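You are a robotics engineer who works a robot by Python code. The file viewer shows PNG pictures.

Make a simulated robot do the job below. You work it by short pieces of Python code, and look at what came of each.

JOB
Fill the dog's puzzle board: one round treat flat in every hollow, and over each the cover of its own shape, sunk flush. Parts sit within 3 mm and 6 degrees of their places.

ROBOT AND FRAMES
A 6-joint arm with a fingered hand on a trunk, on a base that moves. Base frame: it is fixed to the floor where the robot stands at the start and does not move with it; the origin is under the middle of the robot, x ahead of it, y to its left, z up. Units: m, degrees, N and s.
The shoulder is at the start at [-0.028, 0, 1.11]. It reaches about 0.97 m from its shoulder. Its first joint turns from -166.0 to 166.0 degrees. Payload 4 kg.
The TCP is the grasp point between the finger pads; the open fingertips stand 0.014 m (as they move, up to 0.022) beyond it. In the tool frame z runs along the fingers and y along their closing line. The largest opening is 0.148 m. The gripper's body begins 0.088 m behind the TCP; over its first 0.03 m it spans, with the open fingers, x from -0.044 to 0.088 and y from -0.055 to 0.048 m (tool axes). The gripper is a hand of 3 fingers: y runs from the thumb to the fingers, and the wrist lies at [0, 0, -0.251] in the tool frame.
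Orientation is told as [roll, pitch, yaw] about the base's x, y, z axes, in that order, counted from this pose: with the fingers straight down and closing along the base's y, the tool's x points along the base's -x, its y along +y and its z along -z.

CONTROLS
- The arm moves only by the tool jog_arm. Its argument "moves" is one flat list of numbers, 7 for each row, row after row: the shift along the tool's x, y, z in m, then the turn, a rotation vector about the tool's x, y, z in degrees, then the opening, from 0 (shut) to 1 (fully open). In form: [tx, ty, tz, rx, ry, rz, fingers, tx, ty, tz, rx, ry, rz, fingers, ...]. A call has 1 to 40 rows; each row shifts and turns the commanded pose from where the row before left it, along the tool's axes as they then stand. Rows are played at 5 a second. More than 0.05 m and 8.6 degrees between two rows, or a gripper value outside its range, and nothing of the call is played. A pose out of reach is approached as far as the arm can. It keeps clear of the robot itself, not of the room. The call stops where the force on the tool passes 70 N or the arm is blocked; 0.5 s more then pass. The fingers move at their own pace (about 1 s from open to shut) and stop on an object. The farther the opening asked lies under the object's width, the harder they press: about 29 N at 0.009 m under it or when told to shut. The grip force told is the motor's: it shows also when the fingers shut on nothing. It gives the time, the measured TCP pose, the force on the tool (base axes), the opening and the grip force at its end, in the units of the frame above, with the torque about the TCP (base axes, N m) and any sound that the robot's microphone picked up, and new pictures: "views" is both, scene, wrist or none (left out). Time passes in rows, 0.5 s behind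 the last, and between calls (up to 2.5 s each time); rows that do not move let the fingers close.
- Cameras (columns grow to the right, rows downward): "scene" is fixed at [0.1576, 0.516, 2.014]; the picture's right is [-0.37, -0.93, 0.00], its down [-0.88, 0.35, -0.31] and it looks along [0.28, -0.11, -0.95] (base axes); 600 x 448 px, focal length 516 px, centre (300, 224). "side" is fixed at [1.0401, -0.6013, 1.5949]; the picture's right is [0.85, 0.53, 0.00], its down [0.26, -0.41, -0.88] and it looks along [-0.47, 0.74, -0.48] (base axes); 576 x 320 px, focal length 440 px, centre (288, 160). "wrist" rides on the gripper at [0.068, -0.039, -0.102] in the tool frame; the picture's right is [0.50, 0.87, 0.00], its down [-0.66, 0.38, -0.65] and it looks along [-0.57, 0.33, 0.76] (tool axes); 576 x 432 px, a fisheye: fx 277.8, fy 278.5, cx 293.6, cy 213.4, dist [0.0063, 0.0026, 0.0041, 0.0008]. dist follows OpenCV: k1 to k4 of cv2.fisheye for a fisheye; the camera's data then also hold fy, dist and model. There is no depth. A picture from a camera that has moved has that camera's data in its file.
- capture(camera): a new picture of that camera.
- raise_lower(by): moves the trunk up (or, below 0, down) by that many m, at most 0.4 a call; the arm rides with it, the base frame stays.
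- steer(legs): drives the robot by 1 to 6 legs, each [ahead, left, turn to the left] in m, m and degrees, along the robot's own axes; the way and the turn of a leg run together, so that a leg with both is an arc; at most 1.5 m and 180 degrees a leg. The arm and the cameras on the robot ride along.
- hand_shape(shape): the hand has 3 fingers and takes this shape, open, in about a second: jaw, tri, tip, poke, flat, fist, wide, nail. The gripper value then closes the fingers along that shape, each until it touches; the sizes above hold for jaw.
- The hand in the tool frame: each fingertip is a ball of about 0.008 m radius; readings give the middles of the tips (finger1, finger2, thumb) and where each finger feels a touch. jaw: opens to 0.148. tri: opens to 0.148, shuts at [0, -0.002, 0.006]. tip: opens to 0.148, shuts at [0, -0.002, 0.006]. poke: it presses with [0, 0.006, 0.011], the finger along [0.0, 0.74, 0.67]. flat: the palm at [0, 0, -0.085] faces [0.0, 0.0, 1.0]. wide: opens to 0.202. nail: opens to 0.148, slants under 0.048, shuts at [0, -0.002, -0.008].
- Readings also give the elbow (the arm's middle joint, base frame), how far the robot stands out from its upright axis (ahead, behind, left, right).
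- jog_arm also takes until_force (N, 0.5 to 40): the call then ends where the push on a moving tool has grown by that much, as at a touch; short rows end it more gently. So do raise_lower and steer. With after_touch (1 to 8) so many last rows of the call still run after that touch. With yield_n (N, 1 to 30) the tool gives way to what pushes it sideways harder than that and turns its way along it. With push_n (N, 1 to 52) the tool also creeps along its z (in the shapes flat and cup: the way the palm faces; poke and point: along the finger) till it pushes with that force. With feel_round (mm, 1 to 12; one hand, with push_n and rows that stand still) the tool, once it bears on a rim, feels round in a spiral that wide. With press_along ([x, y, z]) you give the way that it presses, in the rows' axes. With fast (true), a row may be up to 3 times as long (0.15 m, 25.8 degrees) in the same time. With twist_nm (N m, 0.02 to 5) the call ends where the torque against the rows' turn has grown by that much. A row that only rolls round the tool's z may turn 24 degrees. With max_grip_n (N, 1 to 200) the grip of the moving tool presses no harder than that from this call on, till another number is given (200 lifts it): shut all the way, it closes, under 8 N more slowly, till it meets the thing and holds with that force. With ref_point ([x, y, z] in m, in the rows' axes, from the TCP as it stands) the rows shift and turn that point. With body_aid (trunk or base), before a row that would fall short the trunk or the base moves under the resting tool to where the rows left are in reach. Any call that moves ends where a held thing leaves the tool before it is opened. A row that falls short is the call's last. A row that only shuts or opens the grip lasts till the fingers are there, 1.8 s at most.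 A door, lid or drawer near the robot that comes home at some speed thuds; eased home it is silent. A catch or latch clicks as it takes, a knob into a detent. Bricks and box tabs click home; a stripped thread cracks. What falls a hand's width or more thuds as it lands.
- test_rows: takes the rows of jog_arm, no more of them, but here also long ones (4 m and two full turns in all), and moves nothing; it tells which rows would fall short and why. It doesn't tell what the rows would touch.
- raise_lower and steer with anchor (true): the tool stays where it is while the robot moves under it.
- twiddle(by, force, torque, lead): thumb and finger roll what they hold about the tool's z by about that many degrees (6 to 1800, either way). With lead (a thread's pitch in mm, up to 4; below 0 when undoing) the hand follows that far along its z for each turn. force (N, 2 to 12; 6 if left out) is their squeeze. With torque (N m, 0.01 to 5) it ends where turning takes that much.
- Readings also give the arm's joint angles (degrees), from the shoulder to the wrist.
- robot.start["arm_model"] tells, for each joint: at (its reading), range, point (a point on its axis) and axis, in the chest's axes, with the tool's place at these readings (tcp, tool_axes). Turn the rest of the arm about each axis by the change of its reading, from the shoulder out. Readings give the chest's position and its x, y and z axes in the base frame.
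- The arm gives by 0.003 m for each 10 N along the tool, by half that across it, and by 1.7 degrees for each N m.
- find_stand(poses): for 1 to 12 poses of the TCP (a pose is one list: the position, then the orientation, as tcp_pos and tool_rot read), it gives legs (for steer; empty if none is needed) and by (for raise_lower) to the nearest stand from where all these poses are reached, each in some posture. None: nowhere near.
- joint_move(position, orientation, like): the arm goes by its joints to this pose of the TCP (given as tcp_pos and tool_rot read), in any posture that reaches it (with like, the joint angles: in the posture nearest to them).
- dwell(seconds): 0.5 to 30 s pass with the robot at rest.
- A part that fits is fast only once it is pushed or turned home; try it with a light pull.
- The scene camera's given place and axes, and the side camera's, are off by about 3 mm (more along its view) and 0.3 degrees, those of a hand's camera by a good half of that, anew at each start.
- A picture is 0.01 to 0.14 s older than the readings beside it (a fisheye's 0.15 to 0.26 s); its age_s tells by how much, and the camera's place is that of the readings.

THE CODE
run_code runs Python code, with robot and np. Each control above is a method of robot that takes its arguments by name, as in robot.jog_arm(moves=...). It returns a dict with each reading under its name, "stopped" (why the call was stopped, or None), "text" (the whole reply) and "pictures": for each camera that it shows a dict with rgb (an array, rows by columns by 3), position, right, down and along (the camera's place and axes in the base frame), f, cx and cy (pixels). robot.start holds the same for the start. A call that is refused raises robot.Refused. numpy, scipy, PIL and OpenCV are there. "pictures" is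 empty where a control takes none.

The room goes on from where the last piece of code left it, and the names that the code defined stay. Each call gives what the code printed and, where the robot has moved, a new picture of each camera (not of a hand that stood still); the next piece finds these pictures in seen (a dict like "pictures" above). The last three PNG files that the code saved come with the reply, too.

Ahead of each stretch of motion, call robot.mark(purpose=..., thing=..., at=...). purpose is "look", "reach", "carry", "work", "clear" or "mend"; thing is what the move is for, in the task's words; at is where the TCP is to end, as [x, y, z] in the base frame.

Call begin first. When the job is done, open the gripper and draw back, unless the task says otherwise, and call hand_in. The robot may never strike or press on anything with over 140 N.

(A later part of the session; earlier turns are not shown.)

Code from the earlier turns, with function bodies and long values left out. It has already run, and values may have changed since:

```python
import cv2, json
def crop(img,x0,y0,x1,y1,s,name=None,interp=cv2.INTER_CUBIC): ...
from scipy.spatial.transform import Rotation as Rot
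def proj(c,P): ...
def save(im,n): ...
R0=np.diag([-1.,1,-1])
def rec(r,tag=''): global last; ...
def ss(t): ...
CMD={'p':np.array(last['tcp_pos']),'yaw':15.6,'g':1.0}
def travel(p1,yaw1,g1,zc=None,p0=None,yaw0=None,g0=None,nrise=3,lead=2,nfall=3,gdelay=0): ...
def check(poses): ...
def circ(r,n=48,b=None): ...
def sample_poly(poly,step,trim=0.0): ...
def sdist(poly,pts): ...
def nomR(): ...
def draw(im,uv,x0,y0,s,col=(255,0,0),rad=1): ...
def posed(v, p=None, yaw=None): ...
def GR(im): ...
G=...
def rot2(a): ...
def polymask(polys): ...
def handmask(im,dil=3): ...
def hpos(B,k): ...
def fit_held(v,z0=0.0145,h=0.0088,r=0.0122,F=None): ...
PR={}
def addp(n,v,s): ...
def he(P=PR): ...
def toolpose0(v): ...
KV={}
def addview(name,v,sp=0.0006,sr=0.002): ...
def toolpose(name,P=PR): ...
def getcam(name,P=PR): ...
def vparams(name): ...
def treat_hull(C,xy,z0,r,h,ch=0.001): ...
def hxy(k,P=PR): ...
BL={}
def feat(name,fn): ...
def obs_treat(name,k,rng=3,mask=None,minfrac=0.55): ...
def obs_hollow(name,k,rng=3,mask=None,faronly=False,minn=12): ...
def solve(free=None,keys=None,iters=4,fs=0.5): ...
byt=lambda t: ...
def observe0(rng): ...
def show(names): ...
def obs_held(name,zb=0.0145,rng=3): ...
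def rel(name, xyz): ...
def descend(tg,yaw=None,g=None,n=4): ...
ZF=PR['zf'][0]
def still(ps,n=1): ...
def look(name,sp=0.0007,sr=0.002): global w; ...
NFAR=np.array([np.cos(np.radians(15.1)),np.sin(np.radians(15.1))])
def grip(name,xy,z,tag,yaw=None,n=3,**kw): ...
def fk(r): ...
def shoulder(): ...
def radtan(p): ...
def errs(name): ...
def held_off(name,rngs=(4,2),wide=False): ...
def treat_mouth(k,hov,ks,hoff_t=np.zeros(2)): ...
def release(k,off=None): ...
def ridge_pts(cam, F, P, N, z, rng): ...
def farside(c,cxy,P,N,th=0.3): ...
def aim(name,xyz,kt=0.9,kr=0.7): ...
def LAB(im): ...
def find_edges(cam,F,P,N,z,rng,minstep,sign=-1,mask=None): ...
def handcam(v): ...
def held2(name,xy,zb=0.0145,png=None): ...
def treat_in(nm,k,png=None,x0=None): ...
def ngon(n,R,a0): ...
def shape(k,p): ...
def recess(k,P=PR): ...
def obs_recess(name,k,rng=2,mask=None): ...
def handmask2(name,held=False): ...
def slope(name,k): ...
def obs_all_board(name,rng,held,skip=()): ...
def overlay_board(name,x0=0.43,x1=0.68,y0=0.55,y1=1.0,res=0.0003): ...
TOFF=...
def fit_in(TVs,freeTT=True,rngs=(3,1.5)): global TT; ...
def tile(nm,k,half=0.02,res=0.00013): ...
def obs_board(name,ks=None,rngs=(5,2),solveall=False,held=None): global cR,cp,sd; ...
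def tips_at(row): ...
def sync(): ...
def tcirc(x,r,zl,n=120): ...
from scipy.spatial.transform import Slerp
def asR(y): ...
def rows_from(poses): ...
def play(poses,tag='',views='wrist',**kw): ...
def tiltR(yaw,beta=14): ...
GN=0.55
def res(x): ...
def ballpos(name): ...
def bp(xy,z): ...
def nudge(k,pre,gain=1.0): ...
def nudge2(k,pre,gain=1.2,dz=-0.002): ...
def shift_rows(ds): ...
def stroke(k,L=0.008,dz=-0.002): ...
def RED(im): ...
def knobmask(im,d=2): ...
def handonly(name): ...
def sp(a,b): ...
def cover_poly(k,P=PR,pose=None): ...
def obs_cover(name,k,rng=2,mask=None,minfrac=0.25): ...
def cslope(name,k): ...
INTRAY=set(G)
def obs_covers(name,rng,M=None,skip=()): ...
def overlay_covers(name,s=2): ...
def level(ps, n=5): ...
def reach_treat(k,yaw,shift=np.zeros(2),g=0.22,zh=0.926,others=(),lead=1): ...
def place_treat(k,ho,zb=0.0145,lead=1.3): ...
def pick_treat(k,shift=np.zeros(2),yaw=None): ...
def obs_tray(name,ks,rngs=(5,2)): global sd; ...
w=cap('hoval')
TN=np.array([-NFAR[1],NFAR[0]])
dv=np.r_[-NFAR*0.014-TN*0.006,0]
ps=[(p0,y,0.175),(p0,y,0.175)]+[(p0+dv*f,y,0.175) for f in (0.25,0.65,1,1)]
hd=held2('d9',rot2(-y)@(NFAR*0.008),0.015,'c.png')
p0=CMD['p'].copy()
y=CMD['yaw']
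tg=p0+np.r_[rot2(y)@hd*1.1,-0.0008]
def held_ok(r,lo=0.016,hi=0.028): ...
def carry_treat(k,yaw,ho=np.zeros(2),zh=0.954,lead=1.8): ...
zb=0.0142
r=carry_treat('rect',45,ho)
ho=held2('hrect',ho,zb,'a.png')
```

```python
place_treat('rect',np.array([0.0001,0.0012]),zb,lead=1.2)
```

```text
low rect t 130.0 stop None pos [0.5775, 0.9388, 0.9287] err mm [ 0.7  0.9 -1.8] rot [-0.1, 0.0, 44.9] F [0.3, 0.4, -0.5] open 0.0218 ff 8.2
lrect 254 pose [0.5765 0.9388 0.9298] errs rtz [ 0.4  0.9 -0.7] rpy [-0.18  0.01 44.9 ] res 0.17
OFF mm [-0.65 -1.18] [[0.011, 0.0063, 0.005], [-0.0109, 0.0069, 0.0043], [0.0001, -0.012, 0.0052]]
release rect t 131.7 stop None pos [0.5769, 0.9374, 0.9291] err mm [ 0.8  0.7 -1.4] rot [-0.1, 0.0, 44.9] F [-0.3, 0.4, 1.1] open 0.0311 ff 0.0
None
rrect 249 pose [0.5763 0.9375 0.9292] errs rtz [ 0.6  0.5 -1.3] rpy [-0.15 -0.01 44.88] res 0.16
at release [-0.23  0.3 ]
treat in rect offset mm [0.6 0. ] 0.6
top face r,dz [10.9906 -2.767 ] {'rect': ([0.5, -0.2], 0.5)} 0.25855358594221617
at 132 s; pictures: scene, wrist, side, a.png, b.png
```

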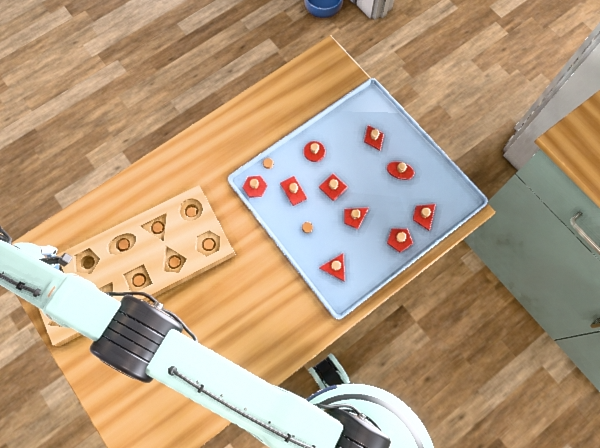

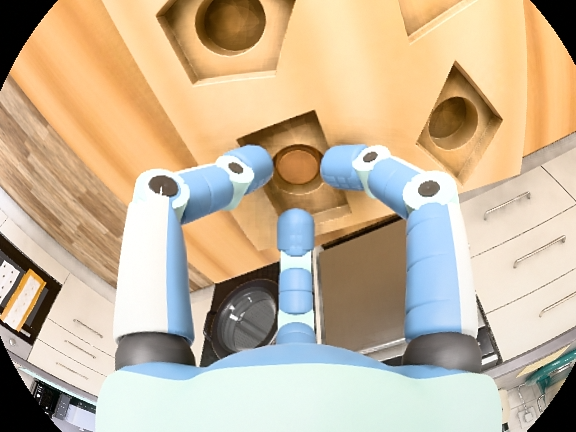

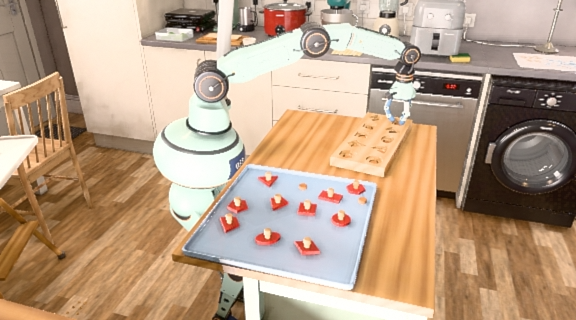

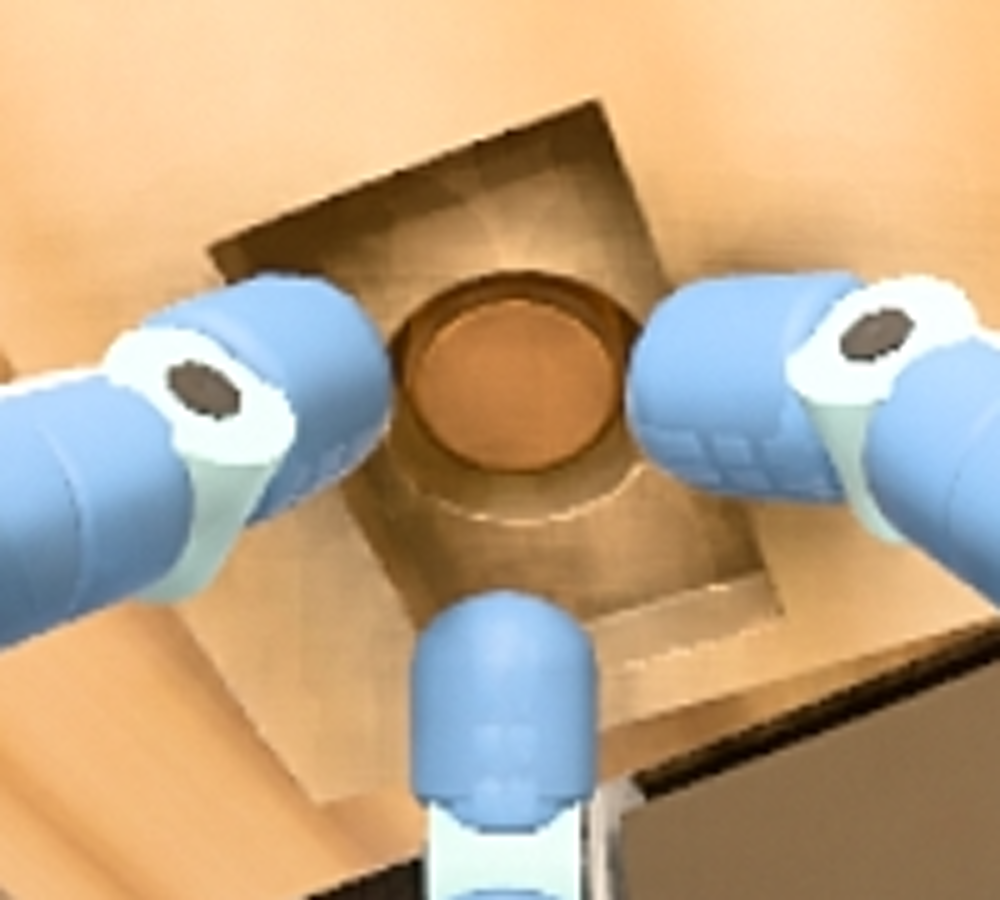

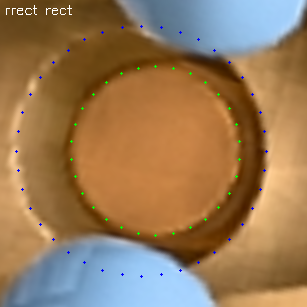

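```python
reach_treat('t10',45)
ho,zb=pick_treat('t10'); print(zb)
r=carry_treat('pent',45,ho,lead=1.0); ho=held2('hpent',ho,zb,'a.png')
```

```text
19 every row is in reach
hover t10 t 135.6 stop None pos [0.6624, 0.4007, 0.9256] err mm [-0.8  0.7 -0.4] rot [-0.1, 0.0, 44.9] F [0.2, -0.2, 0.8] open 0.0339 ff 0.0
h_t10 {'t10': 43, 'rect': 55, 'hex': 17} pose [0.6628 0.4009 0.9255] errs rtz [-0.6  0.8 -0.5] rpy [-0.1   0.05 44.91] res [0.17, 0.15, 0.25]
t10 [0.6632 0.4   ]
down t10 t 137.2 stop None pos [0.6648, 0.4, 0.9008] err mm [1.3 0.5 1.1] rot [-0.1, 0.1, 44.9] F [0.4, 0.0, 0.5] open 0.0339 ff 0.0
None
grip t10 t 138.6 stop None pos [0.6648, 0.4, 0.9008] err mm [1.3 0.5 1.1] rot [-0.1, 0.0, 44.9] F [-0.6, -0.1, 0.4] open 0.0219 ff 8.6
[[0.0095, 0.0058, 0.0065], [-0.0119, 0.0056, 0.005], [-0.0014, -0.0128, 0.0058]] [[0.0145, 0.008, 0.0063], [-0.0161, 0.009, 0.0055], [-0.0002, -0.0191, 0.0064]]
held g_t10 [1.37 0.02] 61 0.25
0.014914639245665051
17 every row is in reach
hover pent t 142.3 stop None pos [0.5823, 0.8554, 0.9528] err mm [-1.2  0.9 -1.2] rot [-0.1, 0.0, 44.9] F [0.6, 0.2, 0.1] open 0.0225 ff 7.7
[[0.0085, 0.0056, 0.006], [-0.011, 0.0061, 0.0048], [-0.0007, -0.0127, 0.0056]]
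hpent 252 pose [0.5826 0.8546 0.9528] errs rtz [-0.6  0.6 -1.2] rpy [-0.12  0.01 44.92] res 0.16
held hpent [1.78 0.28] 59 0.35
at 142 s; pictures: scene, wrist, side, b.png, c.png, a.png
```

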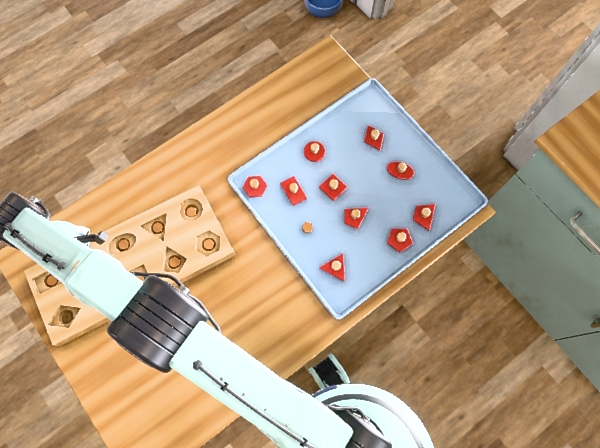

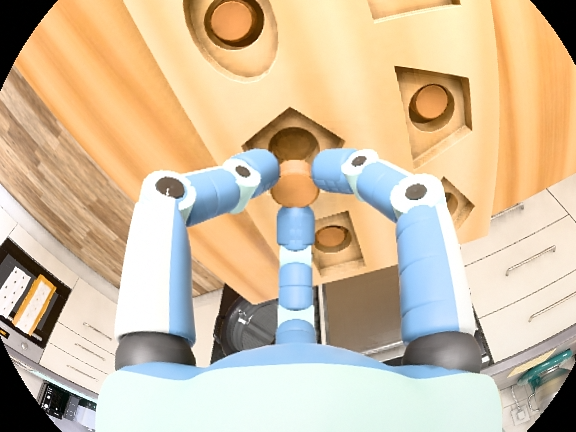

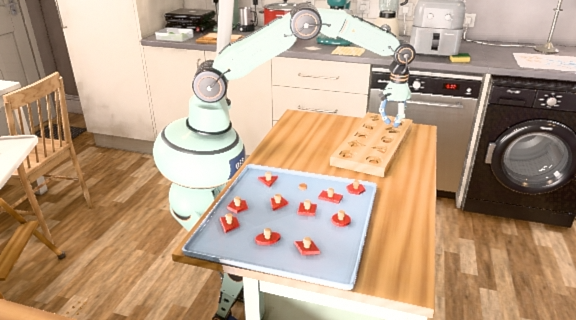

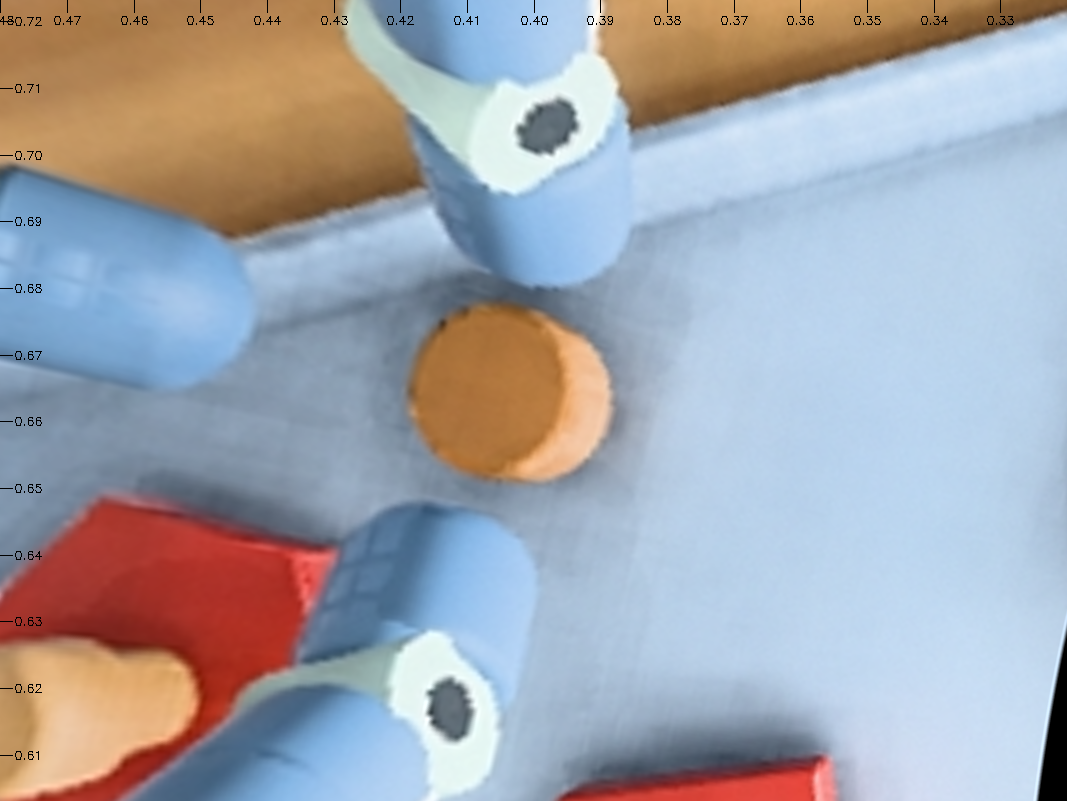

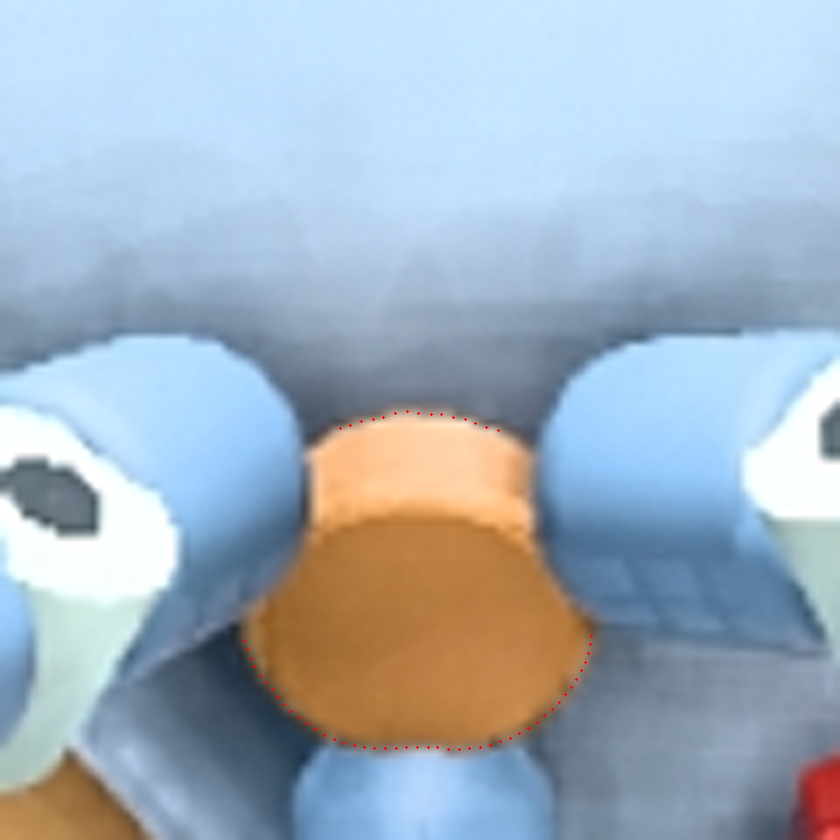

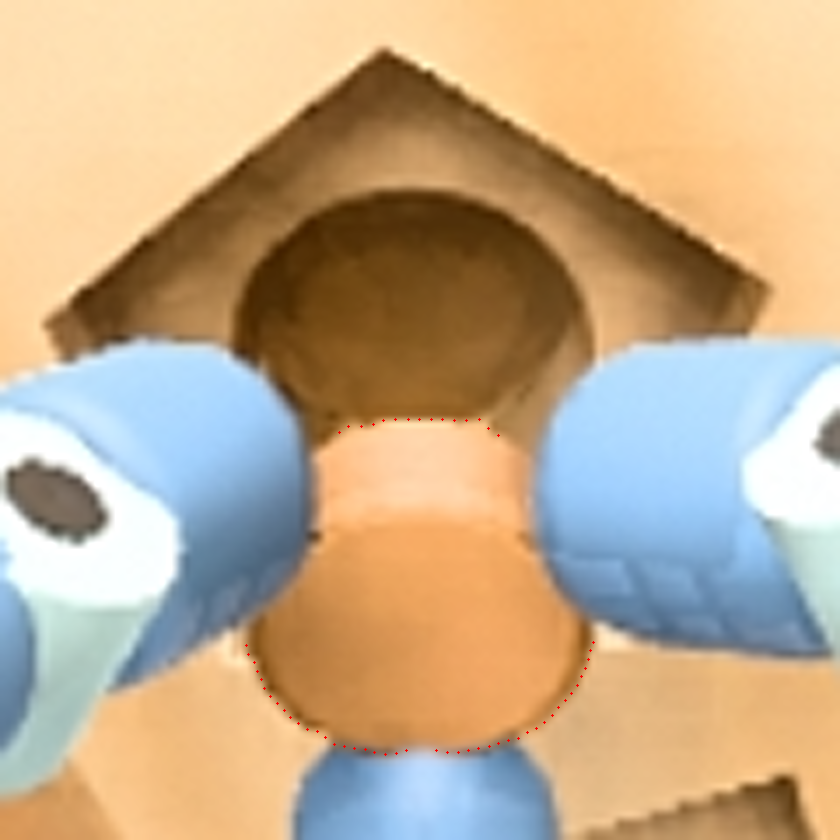

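```python
place_treat('pent',np.array([0.0013,0.0]),zb,lead=1.5)
fit_in({'oval':['hpent','rpent'],'trap':['hpent','rpent'],'rect':['hpent','rpent']},False)
```

```text
low pent t 143.3 stop None pos [0.582, 0.8534, 0.9299] err mm [-1.6 -0.6 -0.6] rot [-0.1, 0.0, 44.9] F [-0.1, -0.3, -0.2] open 0.0225 ff 8.3
lpent 265 pose [0.583  0.8526 0.9315] errs rtz [-1.3 -0.9  1. ] rpy [-0.13  0.04 44.92] res 0.21
OFF mm [0.05 1.44] [[0.0086, 0.0058, 0.0061], [-0.0114, 0.0059, 0.0058], [-0.001, -0.012, 0.0052]]
release pent t 144.8 stop None pos [0.5828, 0.8548, 0.9293] err mm [-0.8 -0.7 -1.2] rot [-0.1, 0.0, 44.9] F [0.3, -0.8, -0.6] open 0.0329 ff 0.0
None
rpent 238 pose [0.583  0.8548 0.93  ] errs rtz [-0.9 -0.2 -0.5] rpy [-0.08  0.02 44.95] res 0.18
at release [ 0.08 -0.73]
treat in pent offset mm [-1.2  0.4] 1.3
top face r,dz [10.9906 -2.767 ] {'pent': ([-1.6, 0.6], 1.7)} 0.21200434258883438
top face r,dz [10.9906 -2.767 ] {'oval': ([1.7, -0.7], 1.9), 'trap': ([-1.4, -3.0], 3.3), 'rect': ([0.4, -0.2], 0.4)} 0.14144417637775192
at 145 s; pictures: scene, wrist, side, a.png, b.png
```

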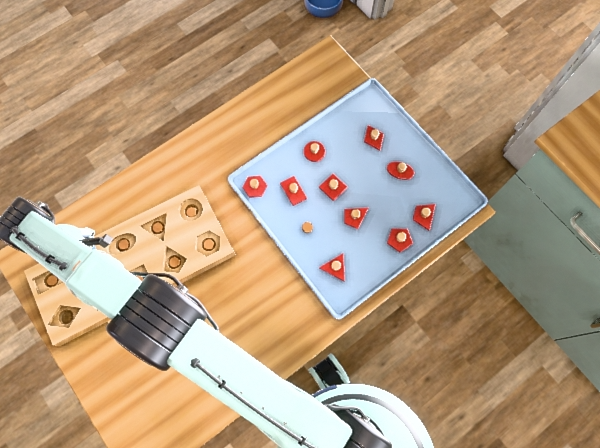

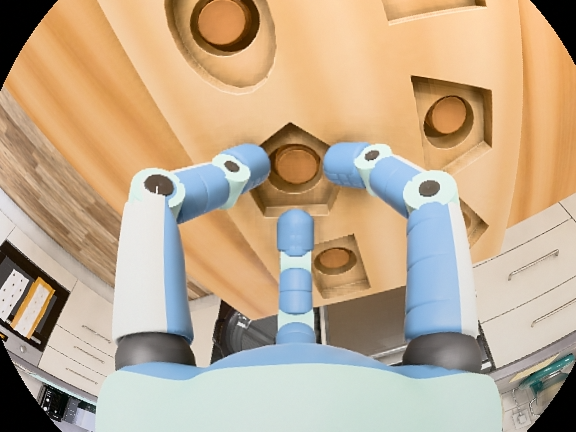

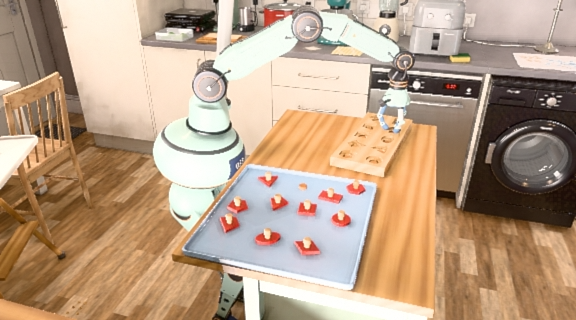

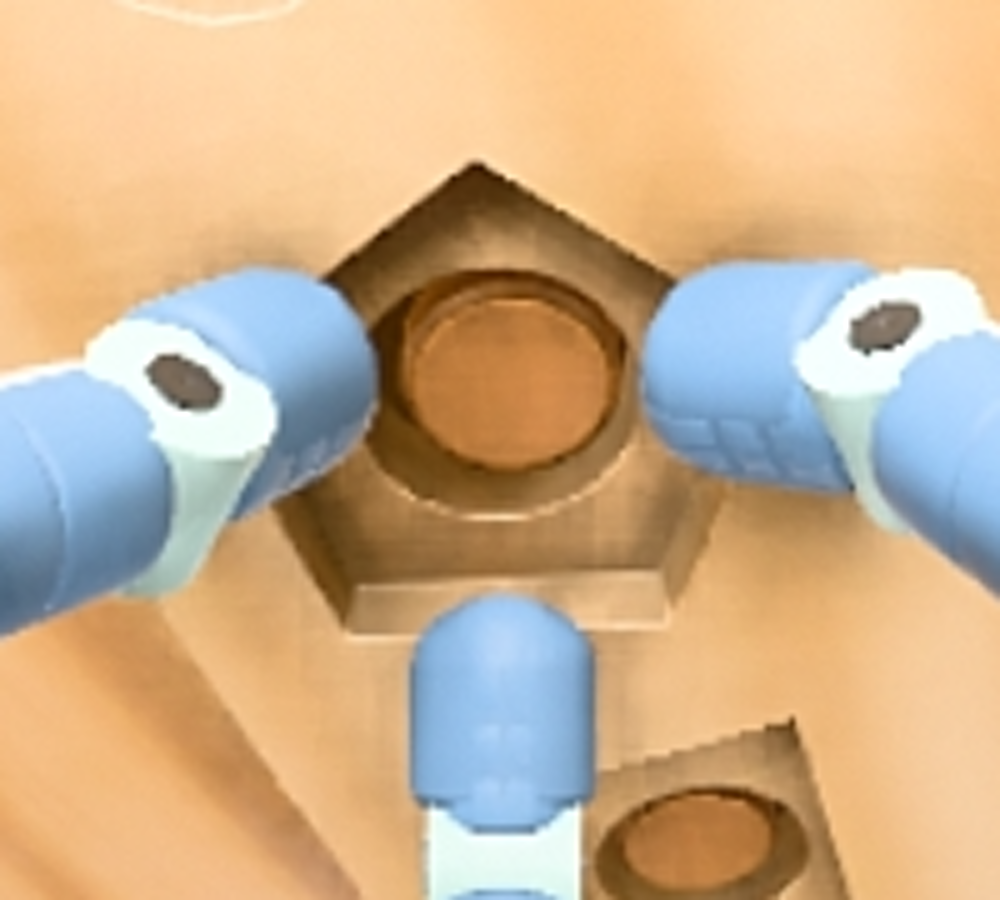

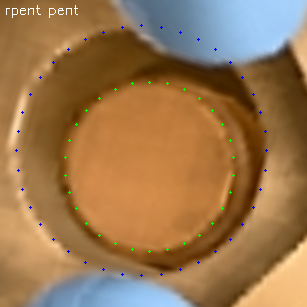

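```python
reach_treat('t8',30)
ho,zb=pick_treat('t8'); print(zb)
r=carry_treat('dia',30,ho,lead=1.0); ho=held2('hdia',ho,min(zb,0.0146),'a.png')
```

```text
17 every row is in reach
hover t8 t 148.3 stop None pos [0.481, 0.3731, 0.9259] err mm [ 0.2 -1.5 -0.1] rot [0.2, 0.1, 30.2] F [0.0, 0.2, -0.4] open 0.0309 ff 0.1
h_t8 {'t8': 42, 'kite': 15, 'hex': 29, 'square': 54, 'circle': 49, 'tri': 55} pose [0.4806 0.3719 0.9257] errs rtz [ 0.6 -2.6 -0.3] rpy [ 0.23  0.12 30.19] res [0.37, 0.36, 0.14, 0.15, 0.29, 0.23]
t8 [0.4807 0.3747]
down t8 t 149.9 stop None pos [0.481, 0.3765, 0.9008] err mm [0.3 0.1 1.1] rot [0.1, 0.1, 30.2] F [-0.8, -0.2, 3.1] open 0.031 ff 0.0
[None, None, [0.0, -0.0254, 0.015]]
grip t8 t 150.6 stop None pos [0.4806, 0.3759, 0.9016] err mm [-0.1 -0.5  1.9] rot [0.0, 0.1, 30.3] F [0.3, -0.6, 3.2] open 0.0175 ff 6.0
[[0.0119, 0.0079, 0.0103], [-0.0119, 0.0072, 0.0072], [-0.0016, -0.0159, 0.0124]] [[0.0166, 0.0087, 0.0065], [-0.0167, 0.0103, 0.0073], [-0.0004, -0.0188, 0.0068]]
held g_t8 [0.86 1.04] 61 0.24
0.014971807911571267
20 every row is in reach
hover dia t 154.8 stop None pos [0.4857, 0.9289, 0.9513] err mm [ 0.3  1.3 -2.7] rot [0.2, 0.1, 30.2] F [0.1, 0.2, 0.2] open 0.0213 ff 7.9
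[[0.0096, 0.0073, 0.006], [-0.0122, 0.0072, 0.0048], [-0.0007, -0.0117, 0.0051]]
hdia 290 pose [0.4851 0.9286 0.9515] errs rtz [ 0.4  0.9 -2.5] rpy [ 0.15  0.13 30.26] res 0.12
held hdia [1.77 1.22] 59 0.3
at 155 s; pictures: scene, wrist, side, b.png, c.png, a.png
```

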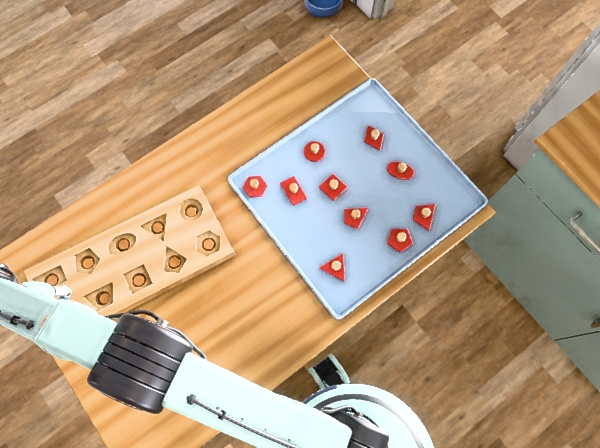

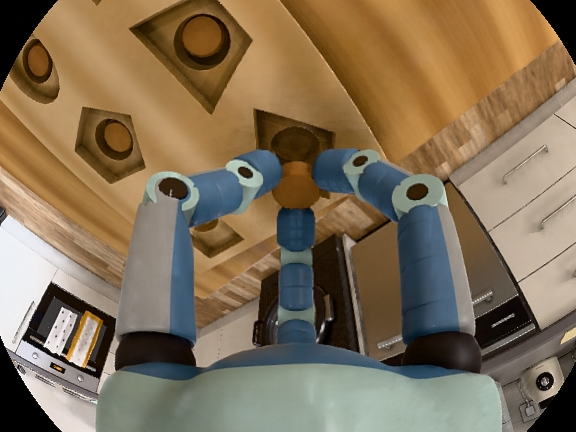

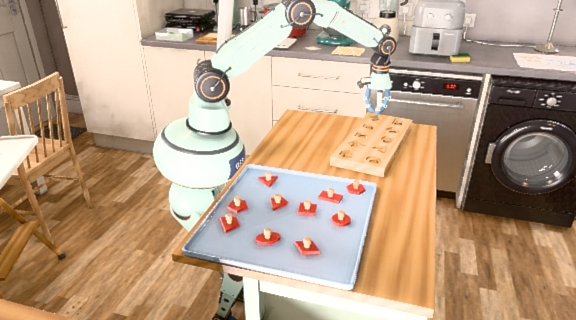

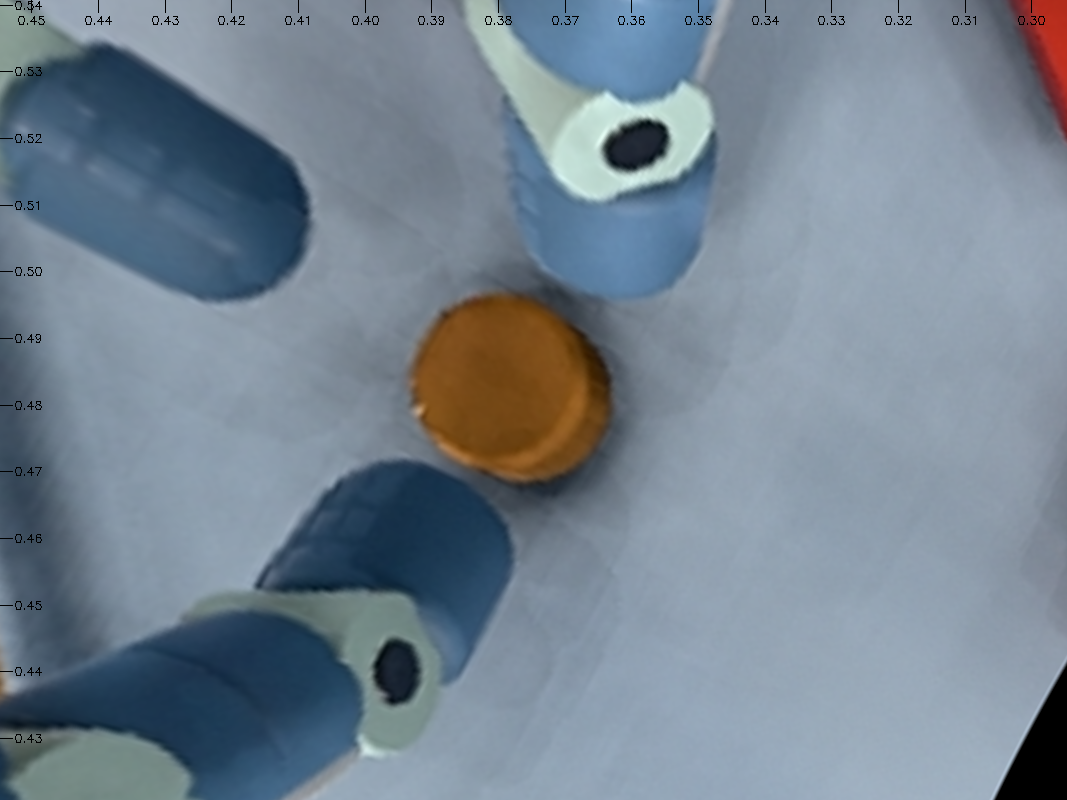

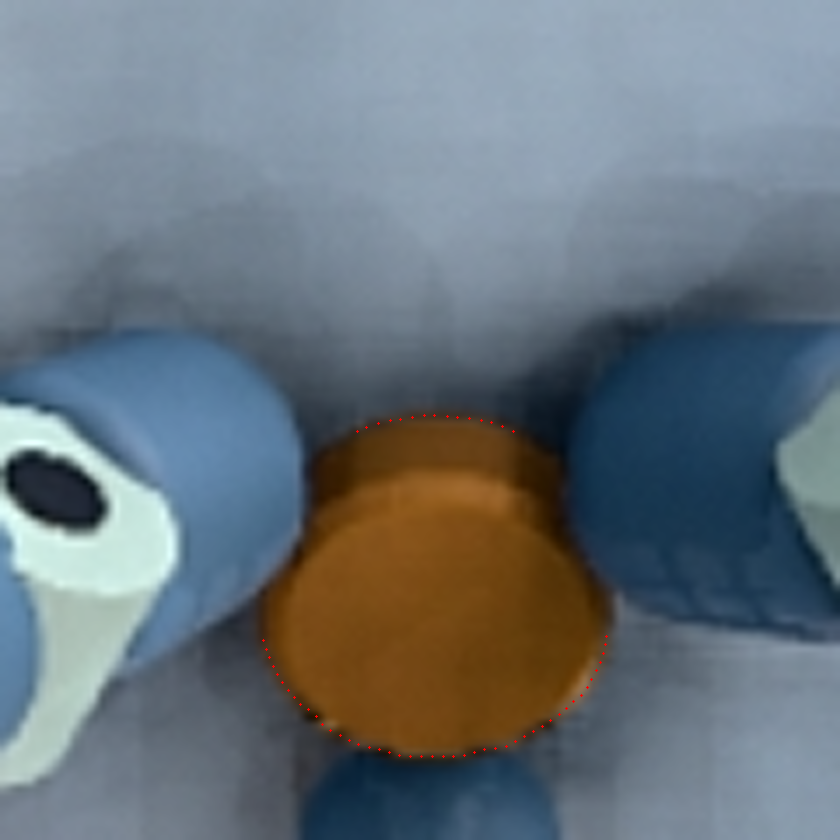

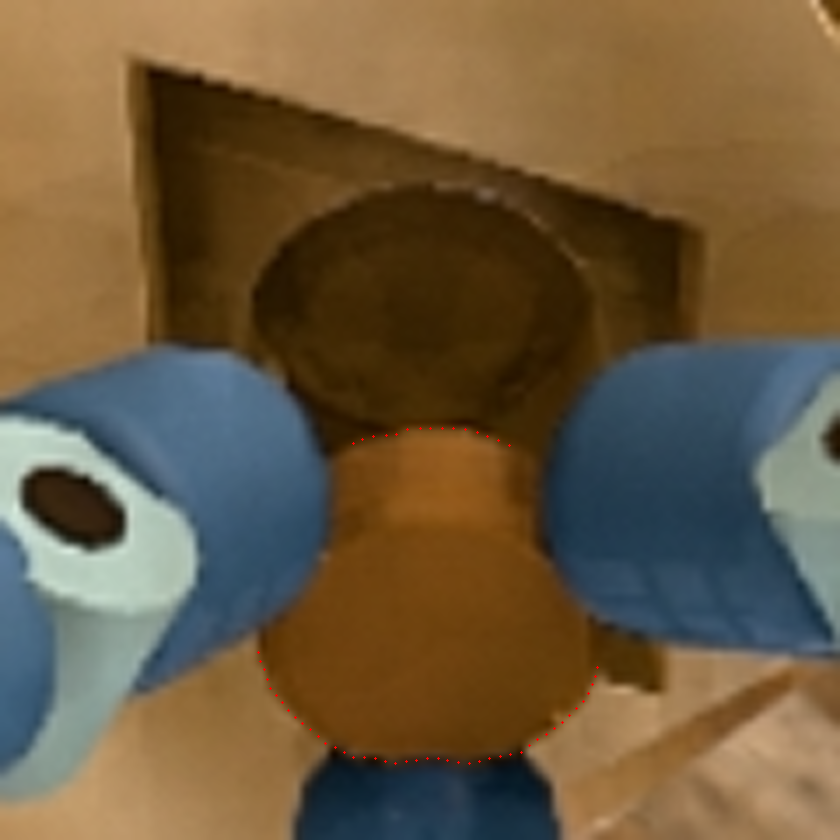

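```python
place_treat('dia',np.array([0.0015,0.0011]),zb,lead=1.3)
fit_in({'trap':['hdia','rdia'],'pent':['hdia','rdia']},False)
```

```text
low dia t 155.8 stop None pos [0.4833, 0.9262, 0.9297] err mm [-1.6  0.1 -0.8] rot [0.2, 0.1, 30.2] F [0.9, -0.1, -0.8] open 0.0214 ff 7.9
ldia 211 pose [0.4841 0.9259 0.929 ] errs rtz [-0.6  0.4 -1.5] rpy [ 0.19  0.13 30.23] res 0.12
OFF mm [0.84 0.86] [[0.0093, 0.0072, 0.0063], [-0.0111, 0.0061, 0.0054], [-0.0015, -0.0115, 0.005]]
release dia t 157.3 stop None pos [0.4855, 0.9276, 0.9289] err mm [-0.2  0.6 -1.6] rot [0.2, 0.1, 30.2] F [0.5, -0.2, 1.5] open 0.0321 ff 0.0
None
rdia 218 pose [0.485  0.9276 0.9293] errs rtz [-0.1  0.9 -1.2] rpy [ 0.2   0.13 30.22] res 0.11
at release [-0.33 -0.87]
treat in dia offset mm [0.  0.8] 0.8
top face r,dz [10.9906 -2.767 ] {'dia': ([0.1, 0.8], 0.8)} 0.35667376433425146
top face r,dz [10.9906 -2.767 ] {'trap': ([-1.3, -3.0], 3.3), 'pent': ([-1.4, 0.5], 1.5)} 0.13830460395138616
at 157 s; pictures: scene, wrist, side, a.png, b.png
```

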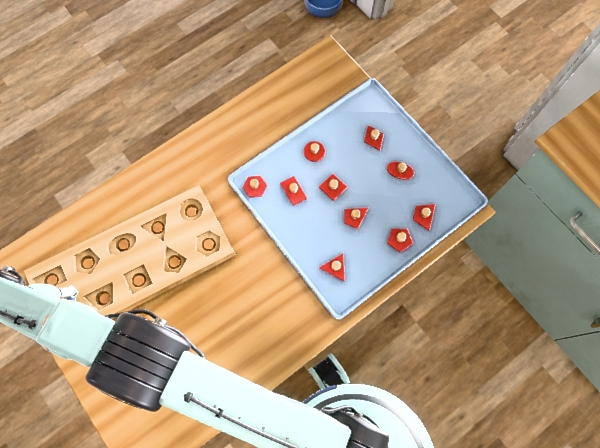

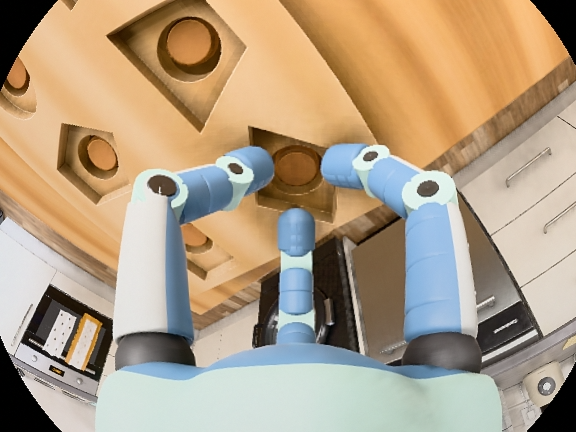

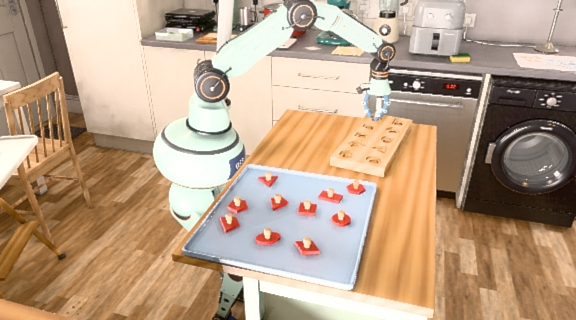

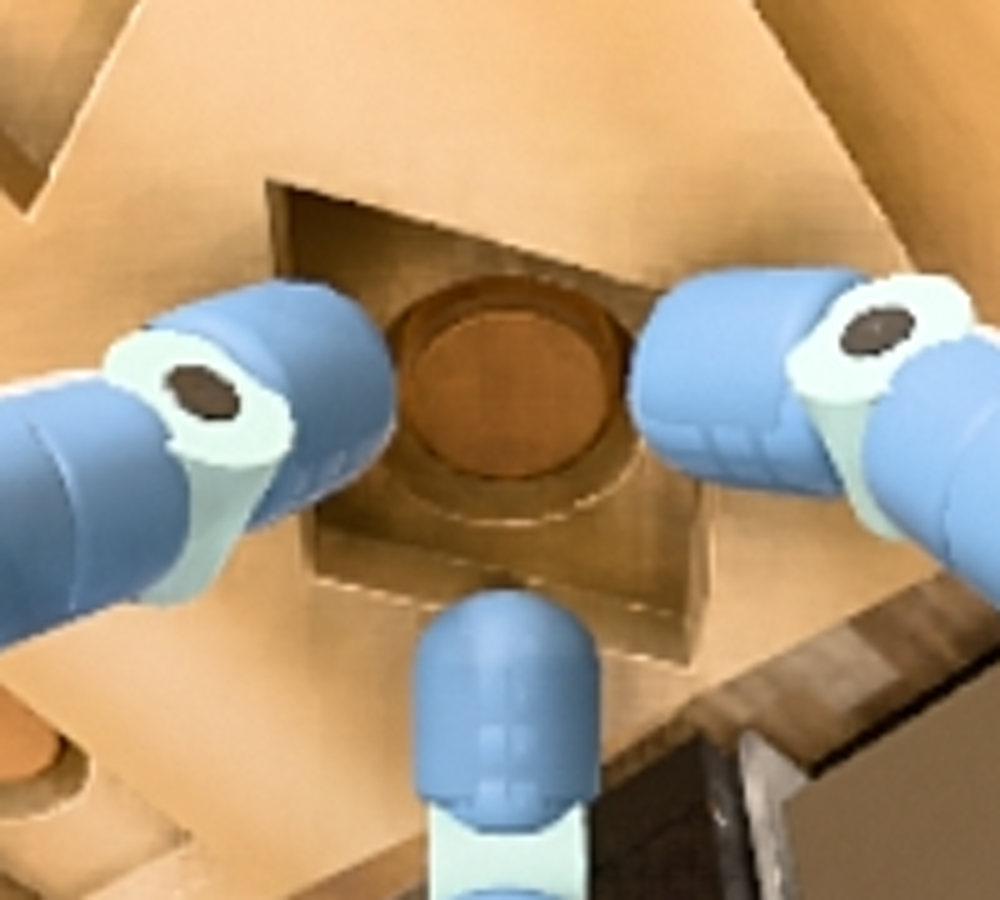

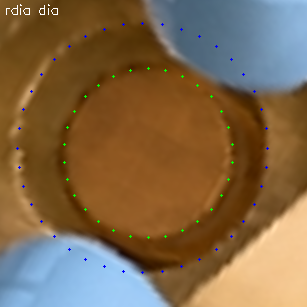

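```python
RN=tiltR(30); e=np.array([-0.0005,0.0,0.0]); ZTT=PR['bz'][0]-0.003
u=TOFF['trap']/np.linalg.norm(TOFF['trap']); p1=bp(hxy('trap')+u*0.0048,0.934)[0]
ps=travel(p1,30,GN,zc=0.955,nrise=2,lead=1); n=len(ps); sl=Slerp([0,1],Rot.from_matrix([CMD['R'],RN]))
ps=[(q,sl(float(ss(i/(n-1)))).as_matrix(),g) for i,(q,_,g) in enumerate(ps)]
ps=still(ps+stroke('trap',0.0088,-0.0018),1); print(len(ps),check(ps))
robot.mark(purpose='mend',thing='treat in the trapezoid hollow, slide to the middle',at=bp(hxy('trap'),0.9125)[0].tolist())
r=play(ps,'nudge trap'); CMD['yaw']=30; look('n7',0.002); obs_board('n7')
TOFF['trap']=TOFF['trap']*0.4; fit_in({'trap':['n7']},False,rngs=(5,3,1.5)); save(tile('n7','trap'),'c.png')
```

```text
18 every row is in reach
nudge trap t 161.1 stop None pos [0.4747, 0.8104, 0.948] err mm [ 0.5  0.7 -0.4] rot [-7.0, 11.9, 29.3] F [0.6, -0.8, -0.8] open 0.0809 ff 0.2
n7 379 pose [0.4745 0.8102 0.9456] errs rtz [ 0.5  0.2 -2.8] rpy [-7.11 11.95 29.45] res 0.16
top face r,dz [10.9906 -2.767 ] {'trap': ([-0.5, -1.7], 1.8)} 0.22869386647413292
at 161 s; pictures: scene, wrist, side, c.png
```

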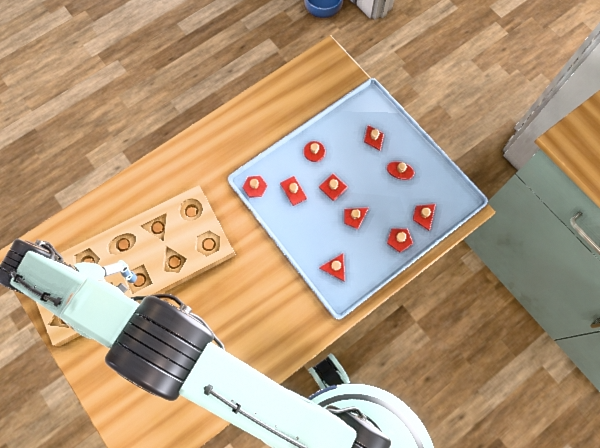

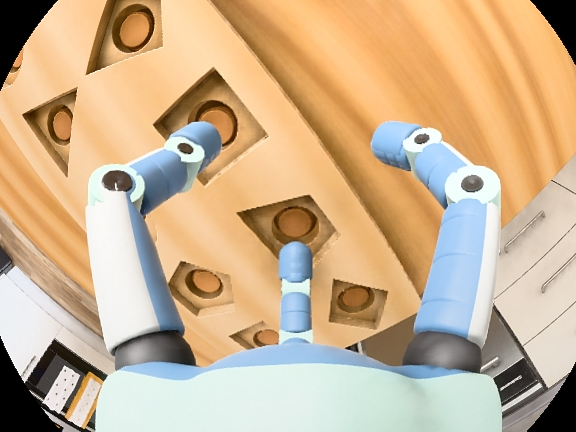

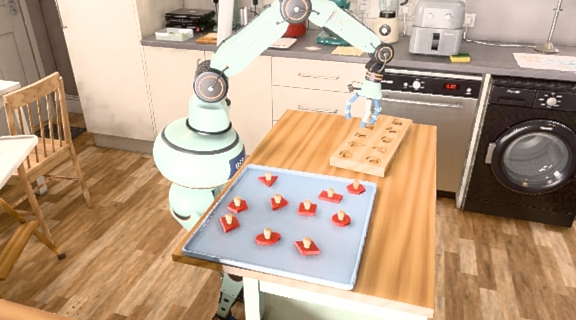

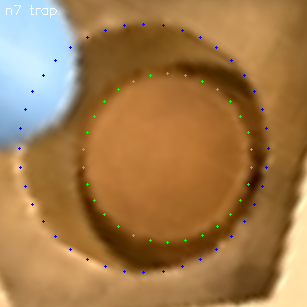

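```python
import time; t0=time.time()
for nm in ('h_t7','g_t6','g_t8','g_t9'): 
    if ('v_'+nm) in PR:
        for rng in (4,2): obs_covers(nm,rng); solve(free=['v_'+nm],keys=[k for k in BL if k[0]==nm])
sd=solve(iters=2); cp,cR=he(); print(time.time()-t0)
show(['he','zf','ct','bias','bias2','bias3','treat','board','bz','grid'])
def report():
    for k in G: print(k,PR['c_'+k][:2],np.degrees(PR['c_'+k][2]).round(2),'cover',np.round(PR['cs_'+k]*1000,2),'recess',np.round(PR['rs_'+k]*1000,2),'gap',np.round(-sdist(shape(k,PR['rs_'+k]),sample_poly(shape(k,PR['cs_'+k]),0.002)[0]).max()*1000,2))
report()
ZF=PR['zf'][0]; ZT=PR['bz'].sum()
def knob_tile(nm,k,rings,s=6,half=45):
    c=getcam(nm); xy=PR['c_'+k][:2]; u=proj(c,np.r_[xy,ZF+0.018]).round().astype(int); x0,y0=u-half
    pad=cv2.copyMakeBorder(KV[nm]['rgb'],100,100,100,100,0); im=crop(pad,x0+100,y0+100,x0+100+2*half,y0+100+2*half,s)
    for (r,z),col in zip(rings,((0,255,0),(0,0,255),(0,160,255),(0,0,0))): draw(im,proj(c,np.c_[circ(r,30)+xy,np.full(30,ZF+z)]),x0,y0,s,col)
    return im
rings=[(0.0065,0.009),(0.009,0.019),(0.009,0.029),(0.008,0.031)]
save(np.vstack([np.hstack([knob_tile(n,k,rings) for n,k in row]) for row in ((('l5','kite'),('g_t6','pent'),('g_t9','rect')),(('h_t7','pent'),('g_t9','circle'),('h_t3','dia')))]),'a.png')
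```

```text
23.854926347732544
he [ 0.02 -1.39 -4.72  1.61  1.24 -2.5 ] +- [0.33 0.32 0.53 0.43 0.5  0.78]
zf [886.15] +- [0.49]
ct [8.5] +- [0.18]
bias [-384.41 -342.01] +- [77.66 79.56]
bias2 [-150.14 -145.44] +- [66.6  57.15]
bias3 [-251.16] +- [77.61]
treat [12.66 10.54] +- [0.07 0.18]
board [548.88 767.14 111.33] +- [0.36 0.37 0.79]
bz [906.85   8.92] +- [0.6  0.08]
grid [90.08 83.98 15.9 ] +- [0.12 0.11 0.06]
circle [0.6512 0.2865] -0.0 cover [25.74] recess [26.76] gap 1.02
tri [0.3709 0.3515] 9.46 cover [37.44] recess [39.21] gap 0.88
oval [0.529  0.1188] -44.66 cover [19.91 32.11] recess [21.28 33.57] gap 1.35
pent [0.3768 0.1918] -23.46 cover [30.44] recess [31.53] gap 0.89
rect [0.5761 0.3702] 96.63 cover [18.87 31.63] recess [19.97 32.81] gap 1.1
hex [0.6199 0.4501] 43.47 cover [29.09] recess [30.52] gap 1.24
kite [0.4639 0.2645] 280.99 cover [38.83  9.61 27.58 28.64] recess [41.06 10.26 29.09 30.04] gap 0.99
square [0.5496 0.2815] 22.4 cover [23.84] recess [24.92] gap 1.08
trap [0.4079 0.1162] 232.41 cover [20.98 33.89 22.84 17.19] recess [20.99 34.33 22.99 17.51] gap 0.01
dia [0.6308 0.1396] 89.97 cover [26.46 36.87] recess [27.5  37.98] gap 0.65
at 161 s; pictures: a.png
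```

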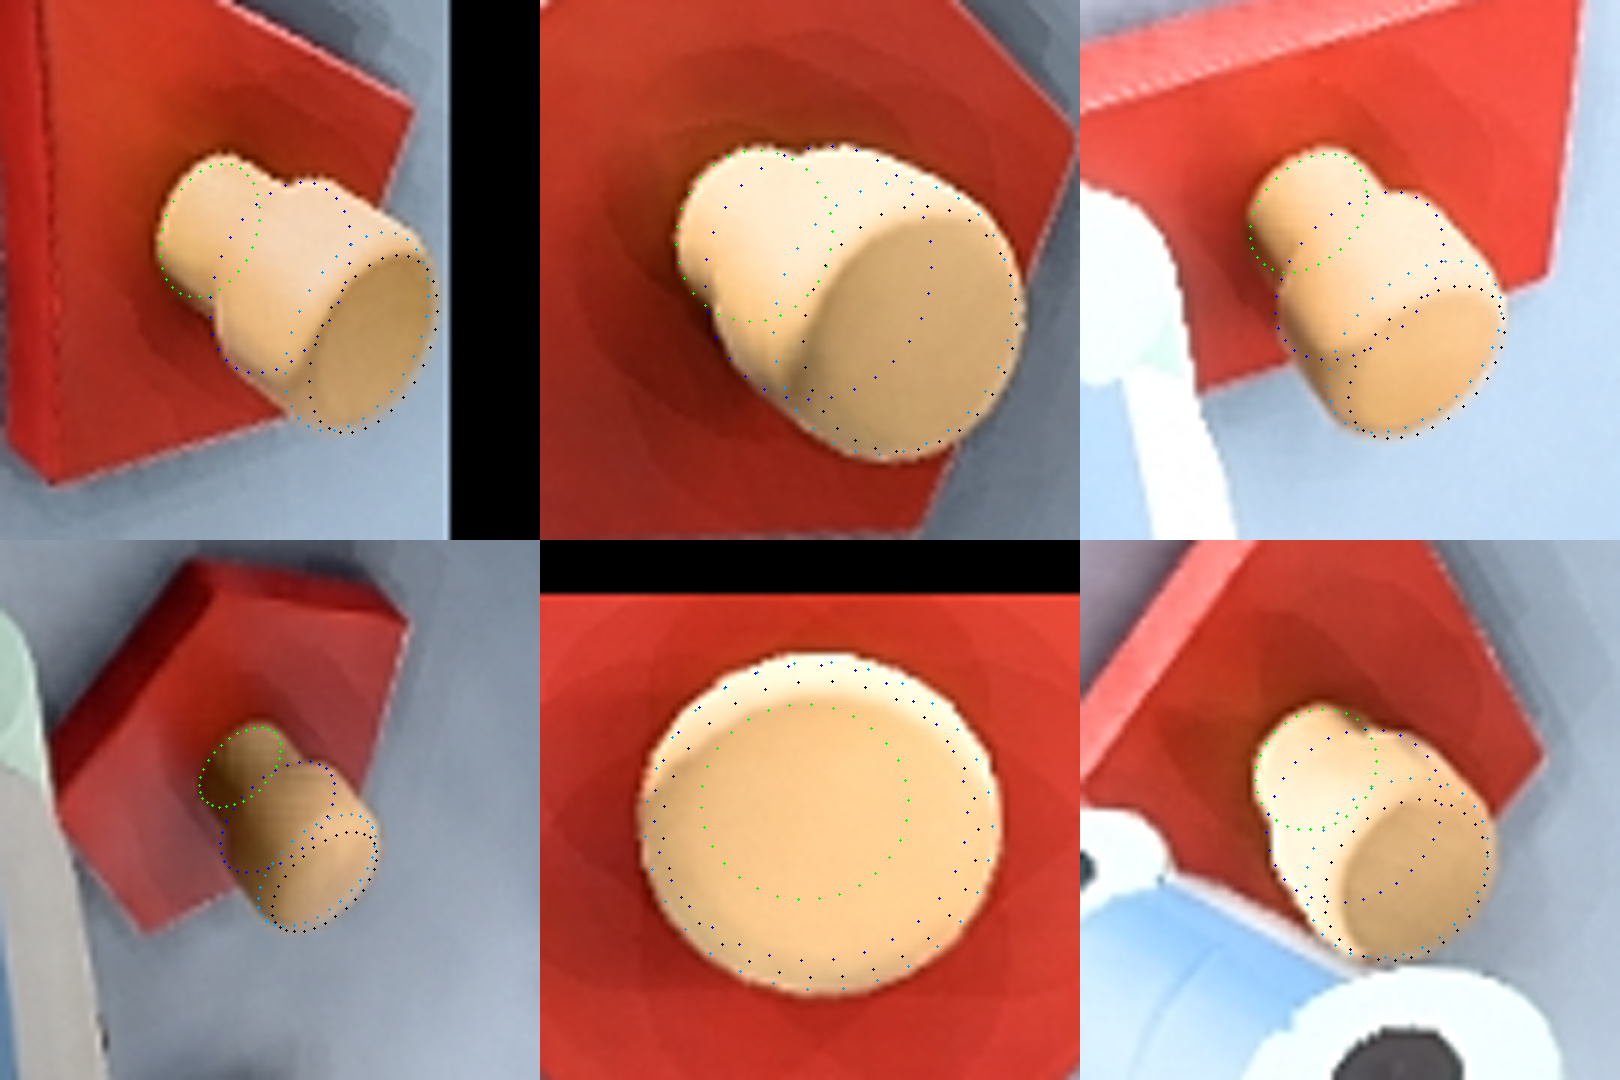

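```python
GC=0.19; ZG=0.031   # TCP height over the cover's underside when gripped
def reach_cover(k,yaw,lead=2,zc=0.968):
    t=PR['c_'+k][:2]; robot.mark(purpose='reach',thing=NAME[k]+' cover',at=[*t,ZF+ZG])
    ps=still(level(travel([*t,0.940],yaw,GC,zc=zc,nrise=2,lead=lead)),1); ck=check(ps); print(len(ps),ck); assert ck.startswith('every')
    r=play(ps,'hover c_'+k); nm='hc_'+k; look(nm,0.0015)
    for rng in (7,3,2):
        n={a:v for a,v in obs_covers(nm,rng).items() if v}; solve(free=['v_'+nm],keys=[q for q in BL if q[0]==nm])
    solve(free=['v_'+nm,'c_'+k,'cs_'+k],iters=2)
    print(n,'errs rtz',np.round(errs(nm)*1000,1),k,PR['c_'+k][:2],np.degrees(PR['c_'+k][2]).round(2),np.round(PR['cs_'+k]*1000,2),[round(float(np.median(np.abs(BL[q][1](PR)))),2) for q in BL if q[0]==nm])
NAME={'rect':'rectangle','dia':'diamond','pent':'pentagon','trap':'trapezoid','oval':'oval','square':'square','tri':'triangle','kite':'kite','circle':'round','hex':'hexagon'}
def grip_cover(k):
    tg=aim('hc_'+k,np.r_[PR['c_'+k][:2],ZF+ZG],kt=0.4,kr=0.4); y=CMD['yaw']
    r=play(descend(tg,n=3)+[(tg,y,0.0)],'grip c_'+k,max_grip_n=8); print(r.get('touch')); assert held_ok(r,0.010,0.022)
    nm='gc_'+k; look(nm,0.0015)
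    for rng in (5,2):
        n={a:v for a,v in obs_covers(nm,rng,skip=[k]).items() if v}
        if n: solve(free=['v_'+nm],keys=[q for q in BL if q[0]==nm])
    p,R=toolpose(nm); yaw=Rot.from_matrix(R@R0).as_euler('xyz')[2]; INTRAY.discard(k)
    h0=np.r_[rot2(-np.degrees(yaw))@(PR['c_'+k][:2]-p[:2])*0.5,PR['c_'+k][2]-yaw,p[2]-ZF]; print(n,'start guess',h0)
    return h0
reach_cover('rect',-40,lead=1,zc=0.96)
h0=grip_cover('rect'); crop(w['rgb'],175,70,415,290,5,'a.png'); crop(KV['hc_rect']['rgb'],175,70,415,290,5,'b.png');
```

```text
15 every row is in reach
hover c_rect t 164.3 stop None pos [0.5776, 0.3704, 0.938] err mm [ 1.5  0.2 -2. ] rot [0.1, 0.3, -39.9] F [0.3, 0.8, 0.1] open 0.0278 ff 0.1
{'kite': 27, 'dia': 52, 'rect': 30, 'hex': 14, 'square': 41, 'circle': 26, 'oval': 37} errs rtz [ 0.7  0.5 -2.2] rect [0.576  0.3703] 96.53 [18.9  31.65] [0.4, 0.36, 0.41, 0.29, 0.2, 0.42, 0.28]
grip c_rect t 166.4 stop None pos [0.5759, 0.3686, 0.9158] err mm [ 0.2 -1.5 -1. ] rot [0.0, 0.2, -39.9] F [0.1, 0.4, 0.3] open 0.0153 ff 7.7
[[0.0083, 0.004, 0.0059], [-0.0087, 0.0045, 0.0056], [0.0009, -0.0097, 0.006]]
{'kite': 25, 'dia': 54, 'square': 34, 'circle': 30, 'oval': 29} start guess [-0.0001  0.0004  2.3813  0.0304]
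at 166 s; pictures: scene, wrist, side, a.png, b.png
```

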